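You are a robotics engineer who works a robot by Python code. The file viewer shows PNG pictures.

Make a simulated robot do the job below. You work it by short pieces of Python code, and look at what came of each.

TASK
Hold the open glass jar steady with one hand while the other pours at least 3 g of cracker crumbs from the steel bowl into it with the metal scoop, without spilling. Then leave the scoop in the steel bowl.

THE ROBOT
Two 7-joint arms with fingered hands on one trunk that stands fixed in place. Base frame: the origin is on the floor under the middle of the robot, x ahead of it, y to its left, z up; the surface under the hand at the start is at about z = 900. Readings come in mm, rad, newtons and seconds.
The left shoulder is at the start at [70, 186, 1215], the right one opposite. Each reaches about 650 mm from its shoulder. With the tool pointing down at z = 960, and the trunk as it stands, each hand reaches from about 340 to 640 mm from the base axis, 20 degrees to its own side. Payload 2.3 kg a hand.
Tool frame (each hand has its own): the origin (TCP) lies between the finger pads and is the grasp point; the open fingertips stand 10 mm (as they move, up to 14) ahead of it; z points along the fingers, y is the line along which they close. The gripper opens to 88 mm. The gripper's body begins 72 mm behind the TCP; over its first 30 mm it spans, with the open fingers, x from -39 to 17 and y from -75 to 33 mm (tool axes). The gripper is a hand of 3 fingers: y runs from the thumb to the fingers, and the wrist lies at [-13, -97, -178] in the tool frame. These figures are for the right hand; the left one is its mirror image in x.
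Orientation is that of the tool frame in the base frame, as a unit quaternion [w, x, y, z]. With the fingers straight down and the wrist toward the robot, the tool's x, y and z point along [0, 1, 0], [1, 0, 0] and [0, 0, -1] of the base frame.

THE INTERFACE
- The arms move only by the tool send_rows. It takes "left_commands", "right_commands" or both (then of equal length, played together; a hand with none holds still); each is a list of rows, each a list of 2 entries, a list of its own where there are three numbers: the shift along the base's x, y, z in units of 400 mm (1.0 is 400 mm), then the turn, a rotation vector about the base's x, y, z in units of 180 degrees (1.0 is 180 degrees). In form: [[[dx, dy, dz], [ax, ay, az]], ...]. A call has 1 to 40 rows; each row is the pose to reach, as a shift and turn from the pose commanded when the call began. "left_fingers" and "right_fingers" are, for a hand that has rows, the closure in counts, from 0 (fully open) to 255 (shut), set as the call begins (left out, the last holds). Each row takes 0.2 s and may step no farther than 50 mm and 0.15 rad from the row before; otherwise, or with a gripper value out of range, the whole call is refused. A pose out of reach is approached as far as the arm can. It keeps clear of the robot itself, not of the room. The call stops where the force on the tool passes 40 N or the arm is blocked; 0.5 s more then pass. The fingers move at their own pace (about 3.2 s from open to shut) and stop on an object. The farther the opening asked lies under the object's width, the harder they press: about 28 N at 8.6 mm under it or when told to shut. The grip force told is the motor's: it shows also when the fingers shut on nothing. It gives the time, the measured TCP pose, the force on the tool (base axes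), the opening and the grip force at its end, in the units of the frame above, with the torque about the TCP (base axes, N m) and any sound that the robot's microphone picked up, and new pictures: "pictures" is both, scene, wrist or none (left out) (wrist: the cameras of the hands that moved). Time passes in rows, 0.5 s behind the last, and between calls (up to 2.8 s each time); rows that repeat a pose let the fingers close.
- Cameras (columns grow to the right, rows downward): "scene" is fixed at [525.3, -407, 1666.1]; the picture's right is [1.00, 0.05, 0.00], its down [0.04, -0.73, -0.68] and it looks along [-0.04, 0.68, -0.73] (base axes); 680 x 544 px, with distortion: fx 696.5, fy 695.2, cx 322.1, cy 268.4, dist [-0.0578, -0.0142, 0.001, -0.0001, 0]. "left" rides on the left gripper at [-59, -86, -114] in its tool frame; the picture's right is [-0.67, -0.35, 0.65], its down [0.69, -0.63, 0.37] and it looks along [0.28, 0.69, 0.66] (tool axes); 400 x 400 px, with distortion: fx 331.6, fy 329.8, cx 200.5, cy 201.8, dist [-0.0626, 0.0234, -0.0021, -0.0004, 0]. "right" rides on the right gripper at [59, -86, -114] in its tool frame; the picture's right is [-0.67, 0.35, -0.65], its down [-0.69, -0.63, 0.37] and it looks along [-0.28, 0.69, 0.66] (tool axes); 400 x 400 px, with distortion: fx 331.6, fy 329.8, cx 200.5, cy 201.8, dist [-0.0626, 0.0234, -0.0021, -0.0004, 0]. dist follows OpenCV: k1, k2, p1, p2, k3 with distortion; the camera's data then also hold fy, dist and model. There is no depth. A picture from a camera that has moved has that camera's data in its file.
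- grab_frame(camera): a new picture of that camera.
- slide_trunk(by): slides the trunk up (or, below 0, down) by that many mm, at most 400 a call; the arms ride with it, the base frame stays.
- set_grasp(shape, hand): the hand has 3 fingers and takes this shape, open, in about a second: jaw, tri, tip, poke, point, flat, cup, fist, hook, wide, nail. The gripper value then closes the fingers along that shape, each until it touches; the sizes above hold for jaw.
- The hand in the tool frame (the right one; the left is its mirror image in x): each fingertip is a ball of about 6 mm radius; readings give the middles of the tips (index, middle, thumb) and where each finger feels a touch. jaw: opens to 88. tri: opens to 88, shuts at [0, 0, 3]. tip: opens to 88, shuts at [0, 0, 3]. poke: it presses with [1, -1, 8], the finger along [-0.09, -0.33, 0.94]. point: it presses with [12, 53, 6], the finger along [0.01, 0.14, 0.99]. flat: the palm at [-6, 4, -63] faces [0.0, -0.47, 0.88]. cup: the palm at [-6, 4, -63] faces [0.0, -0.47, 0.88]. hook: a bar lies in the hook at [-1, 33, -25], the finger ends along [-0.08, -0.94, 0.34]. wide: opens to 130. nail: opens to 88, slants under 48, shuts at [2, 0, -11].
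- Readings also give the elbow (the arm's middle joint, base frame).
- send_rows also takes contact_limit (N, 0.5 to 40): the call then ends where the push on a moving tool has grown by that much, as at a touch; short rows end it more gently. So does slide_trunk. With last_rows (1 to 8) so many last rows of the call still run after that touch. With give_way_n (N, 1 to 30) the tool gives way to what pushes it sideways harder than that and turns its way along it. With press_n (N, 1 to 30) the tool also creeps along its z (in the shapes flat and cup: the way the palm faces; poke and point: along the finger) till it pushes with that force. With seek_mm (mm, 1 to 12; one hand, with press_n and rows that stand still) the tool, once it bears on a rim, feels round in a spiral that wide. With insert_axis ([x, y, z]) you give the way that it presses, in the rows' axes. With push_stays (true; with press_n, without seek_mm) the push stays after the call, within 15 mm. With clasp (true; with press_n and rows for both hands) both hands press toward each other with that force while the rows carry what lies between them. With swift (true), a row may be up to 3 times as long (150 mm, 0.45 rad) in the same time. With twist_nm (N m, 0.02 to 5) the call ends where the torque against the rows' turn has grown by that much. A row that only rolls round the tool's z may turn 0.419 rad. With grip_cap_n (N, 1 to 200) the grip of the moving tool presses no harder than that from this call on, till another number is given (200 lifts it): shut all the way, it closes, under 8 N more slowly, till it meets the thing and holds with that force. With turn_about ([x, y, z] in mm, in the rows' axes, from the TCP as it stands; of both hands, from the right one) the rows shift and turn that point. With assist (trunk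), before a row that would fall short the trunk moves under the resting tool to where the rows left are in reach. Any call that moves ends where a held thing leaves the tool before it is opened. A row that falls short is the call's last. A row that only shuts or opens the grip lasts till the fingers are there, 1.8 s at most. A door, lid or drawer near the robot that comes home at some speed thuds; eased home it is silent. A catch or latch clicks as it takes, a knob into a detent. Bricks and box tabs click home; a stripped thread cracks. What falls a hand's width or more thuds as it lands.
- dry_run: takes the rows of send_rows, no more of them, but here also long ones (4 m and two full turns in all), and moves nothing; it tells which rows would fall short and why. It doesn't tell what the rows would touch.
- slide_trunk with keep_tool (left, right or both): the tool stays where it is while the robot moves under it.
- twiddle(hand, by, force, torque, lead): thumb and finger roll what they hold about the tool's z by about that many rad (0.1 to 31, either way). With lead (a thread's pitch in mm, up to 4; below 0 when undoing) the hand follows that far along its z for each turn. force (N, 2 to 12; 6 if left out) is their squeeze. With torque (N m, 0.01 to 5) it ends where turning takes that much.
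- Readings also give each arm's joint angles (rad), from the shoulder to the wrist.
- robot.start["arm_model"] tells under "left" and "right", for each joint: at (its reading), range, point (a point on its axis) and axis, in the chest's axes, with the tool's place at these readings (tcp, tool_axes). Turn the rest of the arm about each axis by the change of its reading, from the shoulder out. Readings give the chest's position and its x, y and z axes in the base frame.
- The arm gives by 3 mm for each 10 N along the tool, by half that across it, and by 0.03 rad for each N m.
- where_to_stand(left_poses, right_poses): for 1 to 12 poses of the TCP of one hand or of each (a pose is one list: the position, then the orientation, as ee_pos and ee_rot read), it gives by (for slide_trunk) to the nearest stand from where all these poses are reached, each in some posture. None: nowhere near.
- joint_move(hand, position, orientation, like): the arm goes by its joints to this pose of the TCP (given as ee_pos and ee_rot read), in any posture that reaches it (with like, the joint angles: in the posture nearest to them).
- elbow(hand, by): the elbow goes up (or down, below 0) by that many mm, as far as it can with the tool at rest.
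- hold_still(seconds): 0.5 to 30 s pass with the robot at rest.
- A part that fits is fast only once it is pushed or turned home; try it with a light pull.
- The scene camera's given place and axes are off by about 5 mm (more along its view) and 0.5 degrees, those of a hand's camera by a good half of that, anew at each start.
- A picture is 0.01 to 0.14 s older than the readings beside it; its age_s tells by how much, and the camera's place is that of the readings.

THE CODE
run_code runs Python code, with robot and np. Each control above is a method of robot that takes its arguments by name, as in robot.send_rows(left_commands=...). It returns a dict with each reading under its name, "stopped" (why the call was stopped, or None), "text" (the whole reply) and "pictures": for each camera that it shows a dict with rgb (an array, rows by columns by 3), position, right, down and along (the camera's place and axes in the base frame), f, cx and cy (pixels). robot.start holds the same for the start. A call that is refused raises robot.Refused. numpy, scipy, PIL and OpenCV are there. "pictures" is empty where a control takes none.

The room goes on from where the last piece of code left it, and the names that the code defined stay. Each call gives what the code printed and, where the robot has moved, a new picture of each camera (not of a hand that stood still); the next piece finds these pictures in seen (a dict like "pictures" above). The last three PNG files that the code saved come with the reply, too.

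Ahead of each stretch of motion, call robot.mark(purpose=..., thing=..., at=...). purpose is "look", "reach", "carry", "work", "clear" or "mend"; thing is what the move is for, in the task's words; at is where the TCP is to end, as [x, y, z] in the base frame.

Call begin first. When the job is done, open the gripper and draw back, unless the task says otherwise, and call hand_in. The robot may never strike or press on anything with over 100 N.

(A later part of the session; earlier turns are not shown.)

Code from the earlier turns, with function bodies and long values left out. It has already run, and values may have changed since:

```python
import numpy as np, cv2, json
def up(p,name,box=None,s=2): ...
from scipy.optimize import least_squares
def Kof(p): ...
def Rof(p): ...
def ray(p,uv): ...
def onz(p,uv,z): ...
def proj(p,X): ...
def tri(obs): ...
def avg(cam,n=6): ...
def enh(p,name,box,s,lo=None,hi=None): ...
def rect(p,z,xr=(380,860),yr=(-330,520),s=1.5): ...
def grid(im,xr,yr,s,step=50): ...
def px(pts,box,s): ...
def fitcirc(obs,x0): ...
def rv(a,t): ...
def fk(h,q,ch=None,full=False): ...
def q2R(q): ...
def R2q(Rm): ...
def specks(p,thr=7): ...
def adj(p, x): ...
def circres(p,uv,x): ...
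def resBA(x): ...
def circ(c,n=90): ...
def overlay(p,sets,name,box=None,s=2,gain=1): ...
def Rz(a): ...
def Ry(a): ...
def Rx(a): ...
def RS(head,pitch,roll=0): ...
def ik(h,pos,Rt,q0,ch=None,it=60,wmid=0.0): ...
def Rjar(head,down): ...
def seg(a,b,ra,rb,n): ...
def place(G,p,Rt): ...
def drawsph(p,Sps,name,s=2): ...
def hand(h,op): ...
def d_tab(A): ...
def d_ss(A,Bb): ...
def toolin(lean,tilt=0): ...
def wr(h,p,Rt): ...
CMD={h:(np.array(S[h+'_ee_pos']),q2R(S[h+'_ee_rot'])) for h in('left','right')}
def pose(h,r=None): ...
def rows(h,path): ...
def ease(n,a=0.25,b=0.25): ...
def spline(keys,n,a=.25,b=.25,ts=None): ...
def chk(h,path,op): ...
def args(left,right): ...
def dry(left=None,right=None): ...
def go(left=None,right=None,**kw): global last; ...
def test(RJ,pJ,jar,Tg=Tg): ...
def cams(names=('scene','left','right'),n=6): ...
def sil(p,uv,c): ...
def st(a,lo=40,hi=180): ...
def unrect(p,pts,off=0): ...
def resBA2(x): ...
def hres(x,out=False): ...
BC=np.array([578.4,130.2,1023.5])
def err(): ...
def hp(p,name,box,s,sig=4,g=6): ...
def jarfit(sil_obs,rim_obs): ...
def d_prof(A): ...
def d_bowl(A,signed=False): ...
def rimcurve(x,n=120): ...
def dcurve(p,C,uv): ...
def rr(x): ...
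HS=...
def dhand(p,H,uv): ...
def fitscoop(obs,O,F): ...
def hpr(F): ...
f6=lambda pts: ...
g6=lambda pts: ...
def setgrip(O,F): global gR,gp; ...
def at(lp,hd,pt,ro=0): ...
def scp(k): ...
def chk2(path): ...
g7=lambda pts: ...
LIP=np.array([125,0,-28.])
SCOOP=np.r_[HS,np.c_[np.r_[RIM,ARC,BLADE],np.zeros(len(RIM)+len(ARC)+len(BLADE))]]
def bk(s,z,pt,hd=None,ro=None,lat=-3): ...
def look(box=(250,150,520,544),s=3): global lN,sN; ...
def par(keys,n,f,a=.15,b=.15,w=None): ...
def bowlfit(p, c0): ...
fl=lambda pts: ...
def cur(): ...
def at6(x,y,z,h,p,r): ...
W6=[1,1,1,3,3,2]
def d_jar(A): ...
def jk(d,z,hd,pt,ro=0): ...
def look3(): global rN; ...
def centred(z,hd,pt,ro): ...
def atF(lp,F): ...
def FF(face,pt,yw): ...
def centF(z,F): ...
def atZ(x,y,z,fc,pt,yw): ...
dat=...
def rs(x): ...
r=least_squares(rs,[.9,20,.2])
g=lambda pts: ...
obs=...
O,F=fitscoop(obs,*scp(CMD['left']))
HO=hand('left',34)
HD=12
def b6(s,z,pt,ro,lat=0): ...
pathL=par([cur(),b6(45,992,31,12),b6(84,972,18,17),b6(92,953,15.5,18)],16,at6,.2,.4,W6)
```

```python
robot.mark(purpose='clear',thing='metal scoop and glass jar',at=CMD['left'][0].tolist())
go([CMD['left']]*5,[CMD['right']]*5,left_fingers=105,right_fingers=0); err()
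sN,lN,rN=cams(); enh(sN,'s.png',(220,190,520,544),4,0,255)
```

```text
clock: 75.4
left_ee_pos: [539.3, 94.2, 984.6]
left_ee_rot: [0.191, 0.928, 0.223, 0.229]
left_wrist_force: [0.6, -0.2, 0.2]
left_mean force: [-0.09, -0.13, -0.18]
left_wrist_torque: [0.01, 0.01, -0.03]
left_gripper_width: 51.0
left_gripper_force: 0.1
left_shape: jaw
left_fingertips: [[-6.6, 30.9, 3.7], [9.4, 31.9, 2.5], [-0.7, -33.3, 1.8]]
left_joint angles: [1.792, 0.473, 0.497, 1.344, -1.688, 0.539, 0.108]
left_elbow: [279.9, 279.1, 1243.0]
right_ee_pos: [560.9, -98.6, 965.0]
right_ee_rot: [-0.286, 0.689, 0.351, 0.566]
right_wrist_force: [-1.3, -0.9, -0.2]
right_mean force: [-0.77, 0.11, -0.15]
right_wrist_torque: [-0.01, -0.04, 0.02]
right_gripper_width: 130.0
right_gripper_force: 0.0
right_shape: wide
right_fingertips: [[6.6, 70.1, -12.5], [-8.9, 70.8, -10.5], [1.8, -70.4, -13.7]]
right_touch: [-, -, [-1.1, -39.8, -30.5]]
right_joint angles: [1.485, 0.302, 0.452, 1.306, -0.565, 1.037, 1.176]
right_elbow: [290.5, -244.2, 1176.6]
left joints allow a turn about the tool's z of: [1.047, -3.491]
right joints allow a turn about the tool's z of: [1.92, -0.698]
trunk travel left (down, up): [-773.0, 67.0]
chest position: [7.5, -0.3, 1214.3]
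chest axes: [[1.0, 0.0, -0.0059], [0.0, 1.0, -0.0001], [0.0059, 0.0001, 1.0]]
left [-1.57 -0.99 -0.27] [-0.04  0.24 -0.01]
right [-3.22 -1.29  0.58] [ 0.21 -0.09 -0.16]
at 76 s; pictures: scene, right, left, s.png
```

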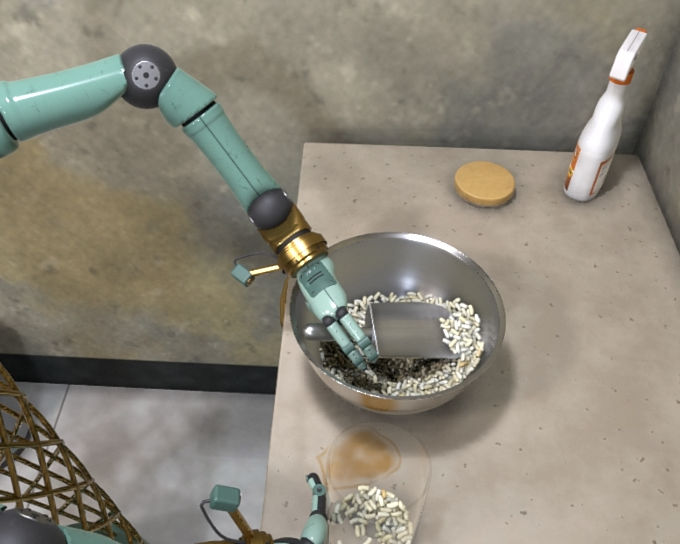

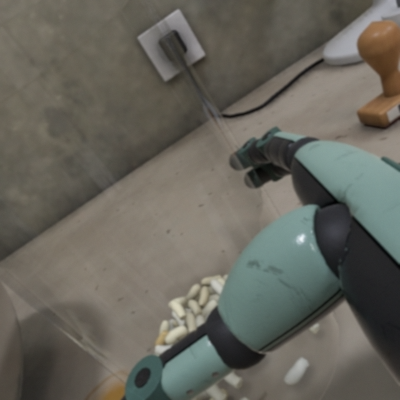

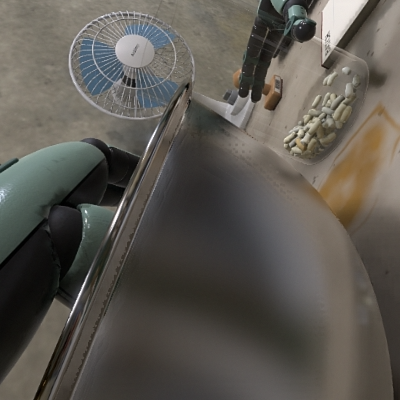

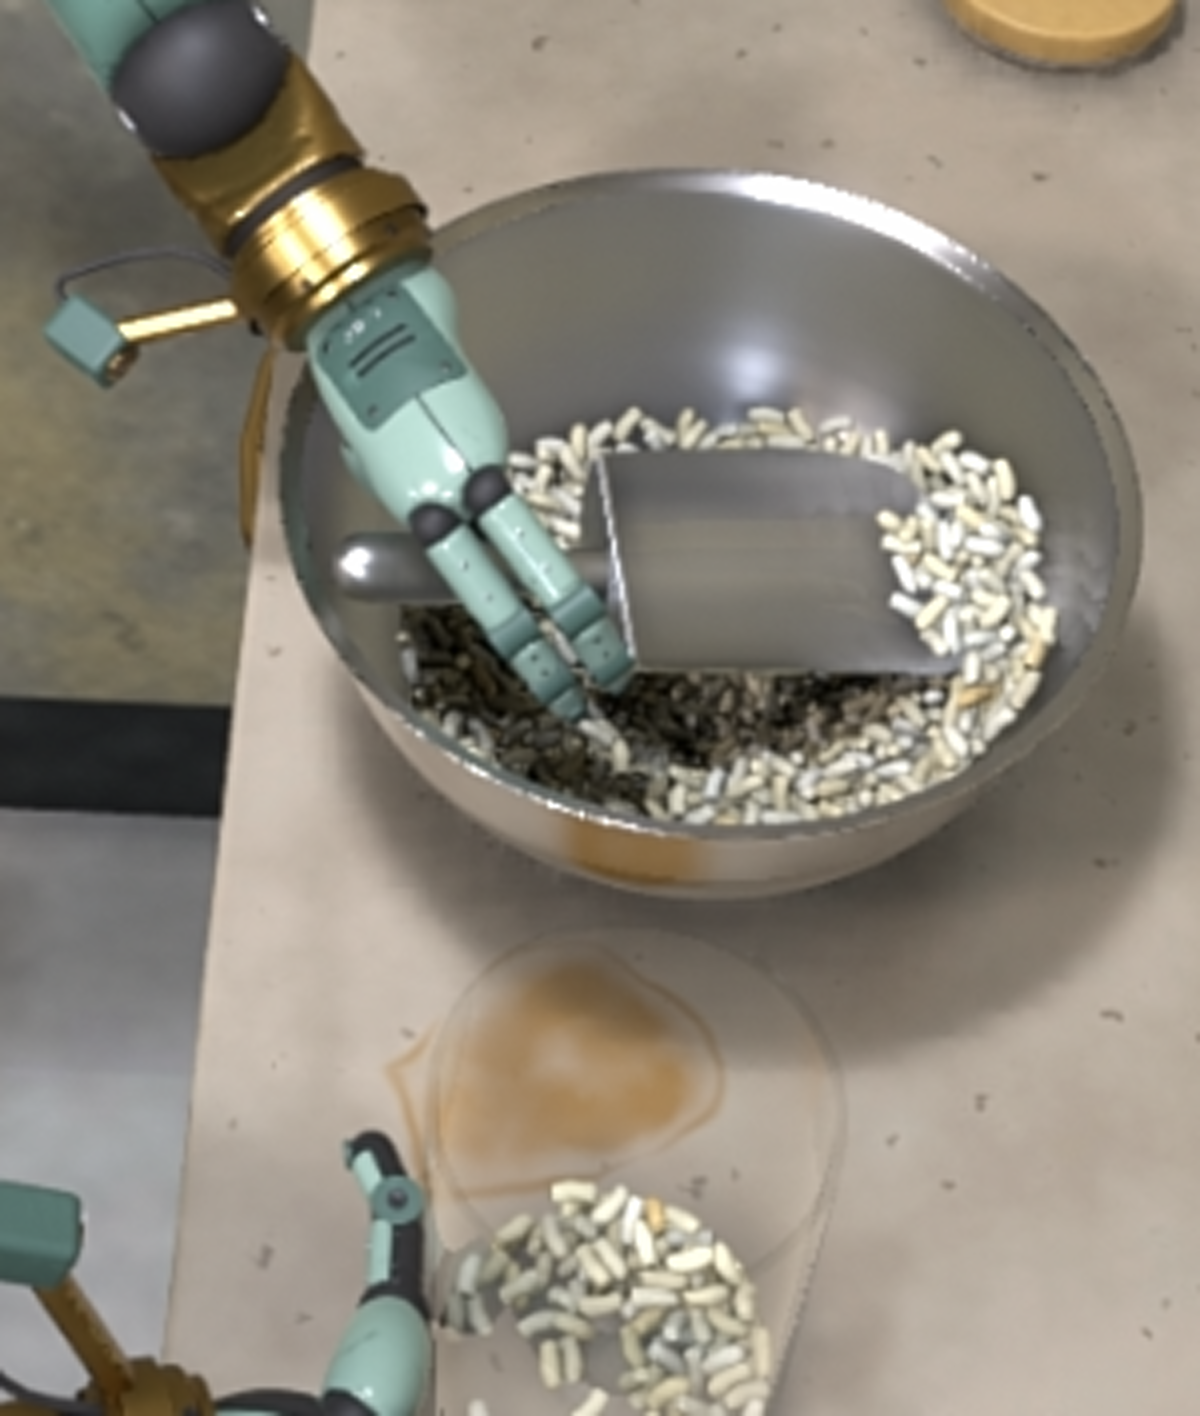

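```python
g=lambda pts:px(pts,(220,190),4)
obs=[('c2',sN,g([(600,458)]),1),('c1',sN,g([(636,668)]),1),('h',sN,g([(331,567),(370,533),(370,602),(430,600),(590,550)]),.7),('rim',sN,g([(700,450),(790,447),(870,458),(750,668),(850,668),(930,668)]),.5)]
O,F=scp(CMD['left']); O,F=fitscoop(obs,O+[-8,0,-12],RS(10,10,15)); print(O,hpr(F),d_bowl(place(SCOOP,O,F),True))
p,Rm=pose('left')
dv=ray(sN,g([(620,570)])[0])
for t in (-15,-10,-5,0,5,10,15): print(t,(O+t*dv+F@LIP).round(),round(d_bowl(place(HS,O+t*dv,F),True),1),((place(HS,O+t*dv,F)[[0,12,24,39],:3]-p)@Rm).round().tolist())
p0,R0=CMD['left']; pr,Rr=CMD['right']
pathL=spline([(p0,R0),(p0-28*R0[:,2]+[0,0,2],R0),(p0-75*R0[:,2]+[0,0,25],R0),(np.array([410,200,1135.]),R0)],14,.35,.25)
pathR=spline([(pr,Rr),(pr-30*Rr[:,2]-4*Rr[:,1],Rr),(pr-75*Rr[:,2]-4*Rr[:,1]+[0,0,10],Rr),(np.array([470,-225,1065.]),Rr)],14,.35,.25)
chk('left',pathL,51);chk('right',pathR,130)
for t in (-8,0,8): print([round(d_ss(place(hand('left',51),k[0]+[-2,0,0],k[1]),place(SCOOP,O+t*dv,F))) for k in pathL])
print([round(d_jar(place(hand('right',130),*k))) for k in pathR]); dry(pathL,pathR)
```

```text
res [ 1.2 -0.   0.   0.6  0.2  0.2  0.4  0.3  0.1 -1.2  0.2  0.2  0.4  0.2
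  0.1  0.3  0.4]
[557.76 116.75 997.7 ] [12.45 11.07 13.79] 3.8429461533734326
-15 [670. 139. 959.] 1.7 [[23.0, -3.0, -7.0], [5.0, -3.0, -22.0], [-13.0, -2.0, -38.0], [-35.0, -2.0, -57.0]]
-10 [671. 142. 955.] 2.6 [[23.0, -7.0, -4.0], [5.0, -7.0, -20.0], [-12.0, -7.0, -35.0], [-35.0, -6.0, -55.0]]
-5 [671. 146. 951.] 3.4 [[24.0, -11.0, -2.0], [6.0, -11.0, -17.0], [-12.0, -11.0, -33.0], [-34.0, -11.0, -52.0]]
0 [671. 149. 947.] 3.8 [[24.0, -16.0, 1.0], [6.0, -15.0, -15.0], [-12.0, -15.0, -30.0], [-34.0, -15.0, -50.0]]
5 [671. 152. 943.] 4.1 [[24.0, -20.0, 3.0], [7.0, -20.0, -12.0], [-11.0, -19.0, -28.0], [-34.0, -19.0, -47.0]]
10 [671. 155. 939.] 4.2 [[25.0, -24.0, 6.0], [7.0, -24.0, -9.0], [-11.0, -24.0, -25.0], [-33.0, -23.0, -44.0]]
15 [672. 158. 935.] 4.3 [[25.0, -28.0, 9.0], [7.0, -28.0, -7.0], [-11.0, -28.0, -22.0], [-33.0, -28.0, -42.0]]
left bowl 10 jar 107 tab 63 step 26 0.000 reach 375
right bowl 92 jar 2 tab 41 step 20 0.000 reach 381
[4, 9, 9, 9, 17, 34, 53, 72, 91, 106, 123, 137, 146, 149]
[3, 2, 1, 4, 17, 35, 55, 74, 94, 111, 127, 140, 149, 152]
[-4, -5, -5, 2, 18, 38, 58, 77, 96, 116, 132, 144, 152, 155]
[2, 6, 14, 24, 34, 46, 59, 71, 84, 96, 108, 117, 122, 124]
every row is in reach
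left fingertips at the last pose, as now bent (base frame): [[415.0, 170.0, 1145.0], [428.0, 177.0, 1151.0], [398.0, 226.0, 1118.0]]
right fingertips at the last pose, as now bent (base frame): [[518.0, -277.0, 1074.0], [518.0, -279.0, 1059.0], [403.0, -195.0, 1069.0]]
at 76 s; pictures: scene
```

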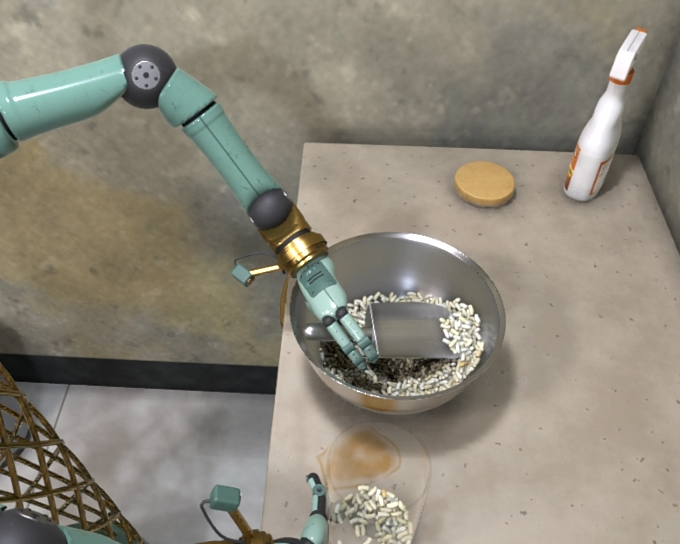

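```python
pathL=spline([(p0,R0),(p0-28*R0[:,2]-3*R0[:,1],R0),(p0-75*R0[:,2]+[0,0,28],R0),(np.array([410,200,1140.]),R0)],14,.35,.25)
chk('left',pathL,88)
assert min(d_bowl(place(hand('left',88),*k)) for k in pathL)>5
robot.mark(purpose='clear',thing='metal scoop and glass jar',at=pathL[-1][0].tolist())
go(pathL,pathR,left_fingers=0,right_fingers=0)
sN,lN,rN=cams(); up(sN,'s.png',(240,130,680,544),3); up(lN,'l.png',s=2.5); up(rN,'r.png',s=2.5)
print(bowlfit(sN,BC-[4,1,0]))
```

```text
left bowl 9 jar 91 tab 54 step 27 0.000 reach 375
clock: 79.3
left_ee_pos: [407.6, 201.1, 1139.6]
left_ee_rot: [0.191, 0.928, 0.224, 0.229]
left_wrist_force: [0.4, 0.1, 0.4]
left_wrist_torque: [0.01, 0.02, 0.02]
left_gripper_width: 80.9
left_gripper_force: 0.1
left_shape: jaw
left_fingertips: [[-4.6, 49.7, 2.1], [9.8, 48.8, 3.4], [0.5, -49.7, 1.6]]
left_joint angles: [2.967, 0.747, -0.274, 2.058, -2.164, 0.646, 0.525]
left_elbow: [122.4, 345.1, 1371.9]
right_ee_pos: [469.4, -226.2, 1064.6]
right_ee_rot: [-0.285, 0.69, 0.351, 0.565]
right_wrist_force: [0.4, -0.2, -0.5]
right_wrist_torque: [-0.01, -0.02, -0.02]
right_gripper_width: 129.5
right_gripper_force: 0.0
right_shape: wide
right_fingertips: [[6.6, 70.1, -12.5], [-8.9, 70.8, -10.5], [-0.5, -71.0, -13.0]]
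right_joint angles: [2.171, 0.813, -0.051, 2.002, -0.953, 1.101, 1.229]
right_elbow: [210.9, -355.2, 1285.0]
left joints allow a turn about the tool's z of: [2.793, -0.873]
right joints allow a turn about the tool's z of: [2.793, -1.92]
trunk travel left (down, up): [-773.0, 67.0]
chest position: [4.3, 0.5, 1214.2]
chest axes: [[1.0, 0.0, -0.0039], [0.0, 1.0, 0.0001], [0.0039, -0.0001, 1.0]]
(np.float64(8.345632524645929), np.float64(584.4), np.float64(131.2))
at 83 s; pictures: scene, right, left, s.png, l.png, r.png
```

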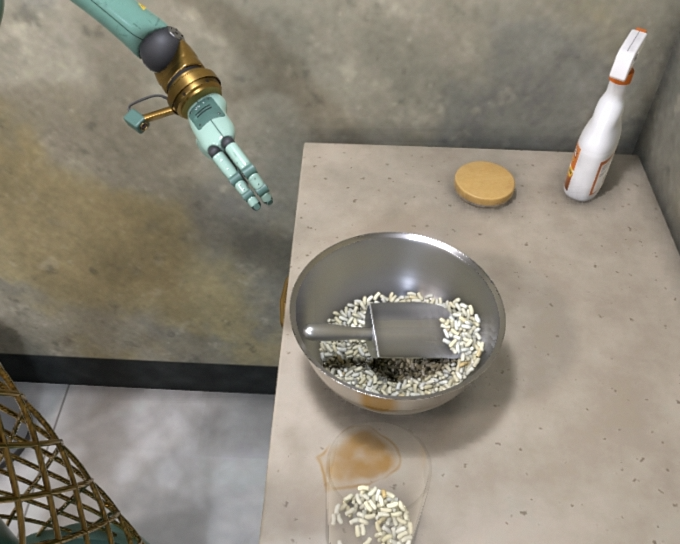

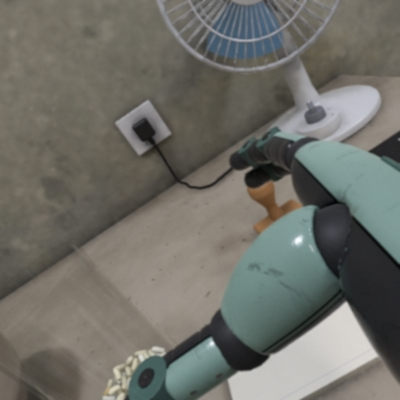

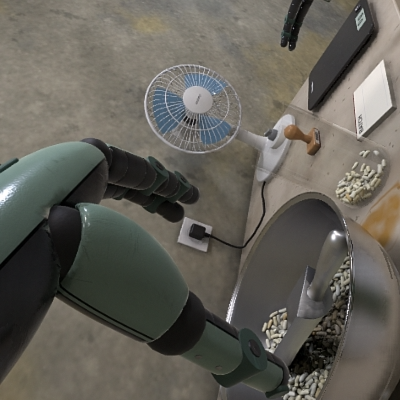

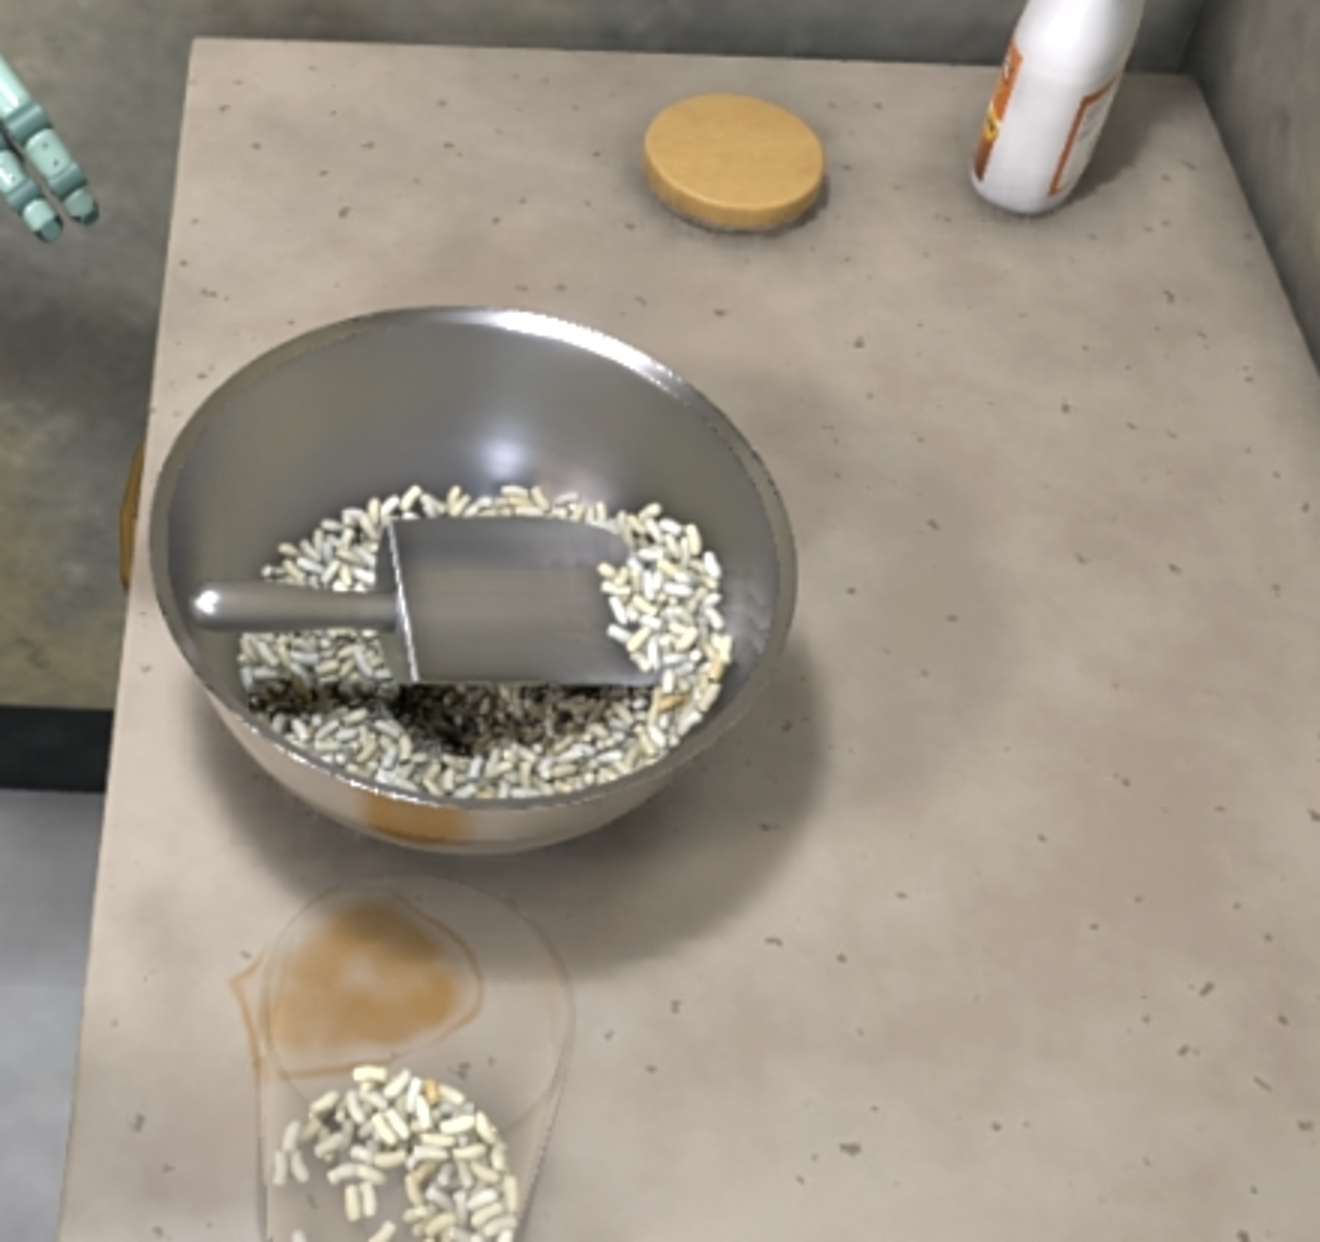

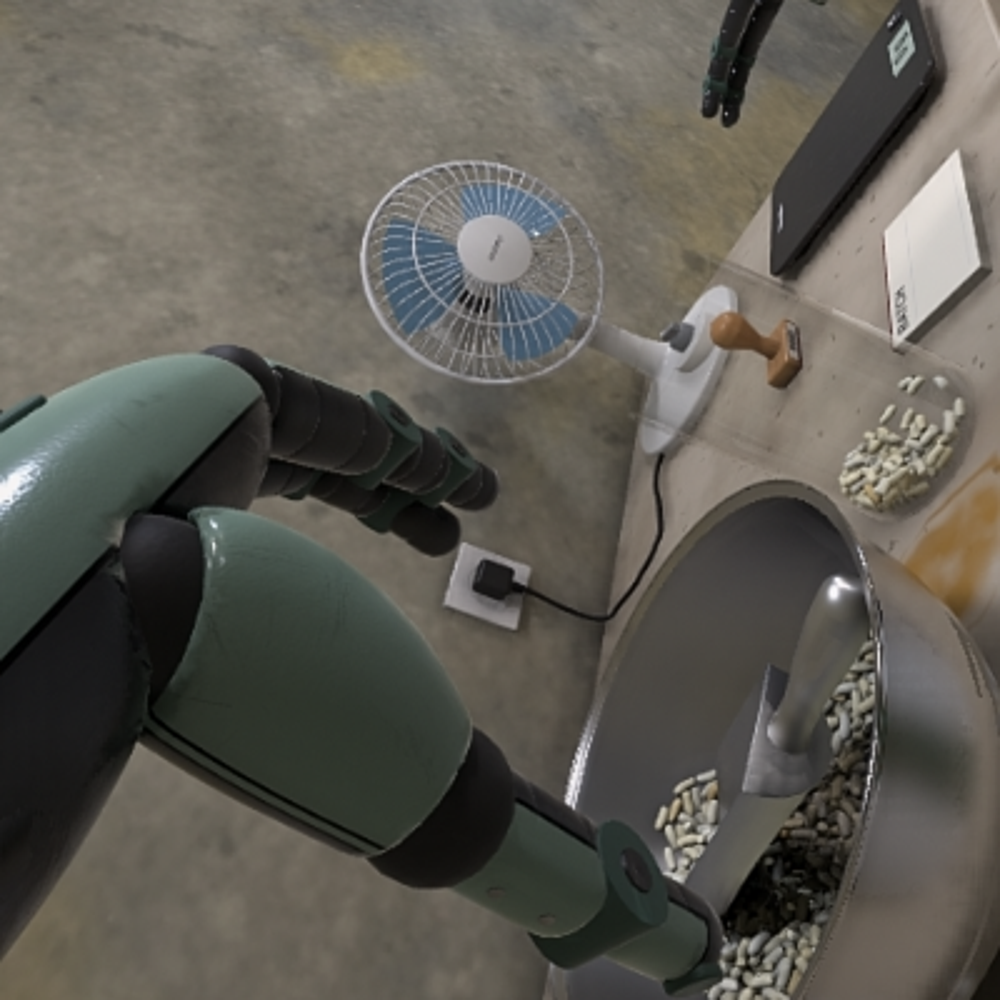

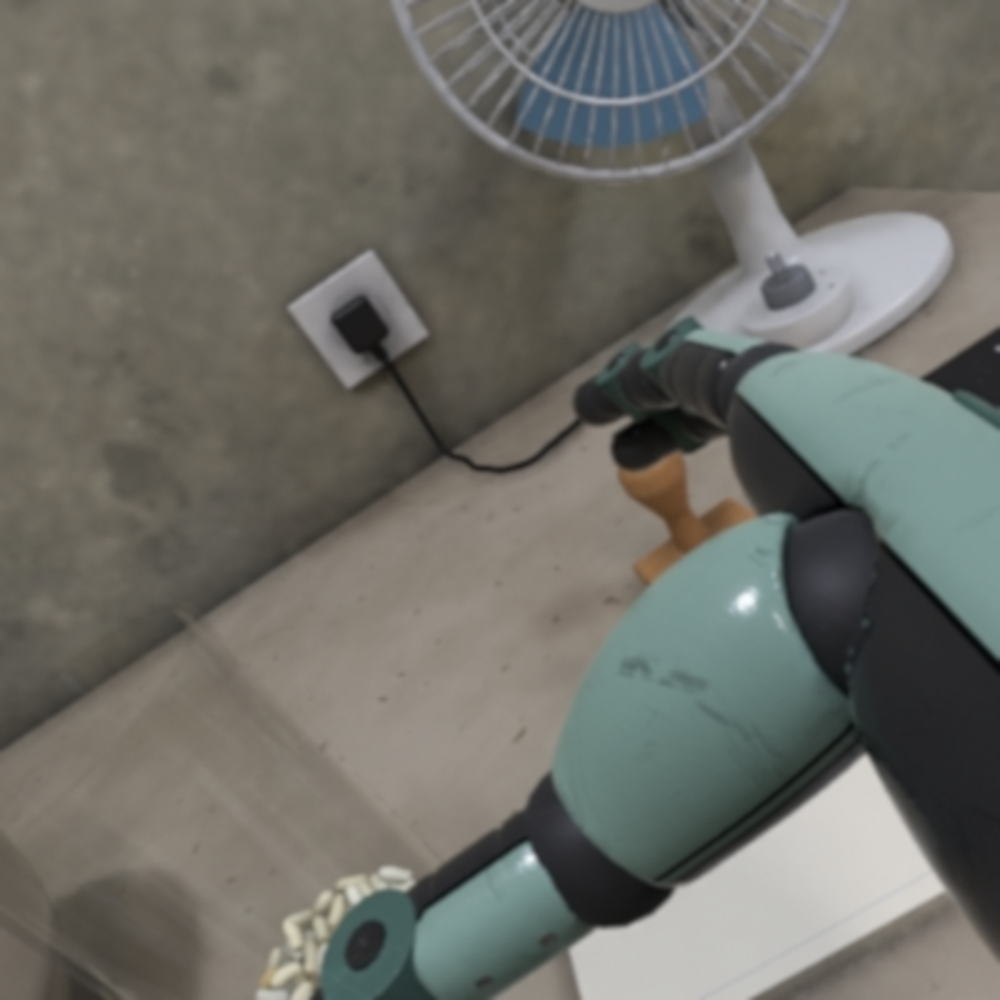

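Request:
hand_in()

```text
Handed in.
```

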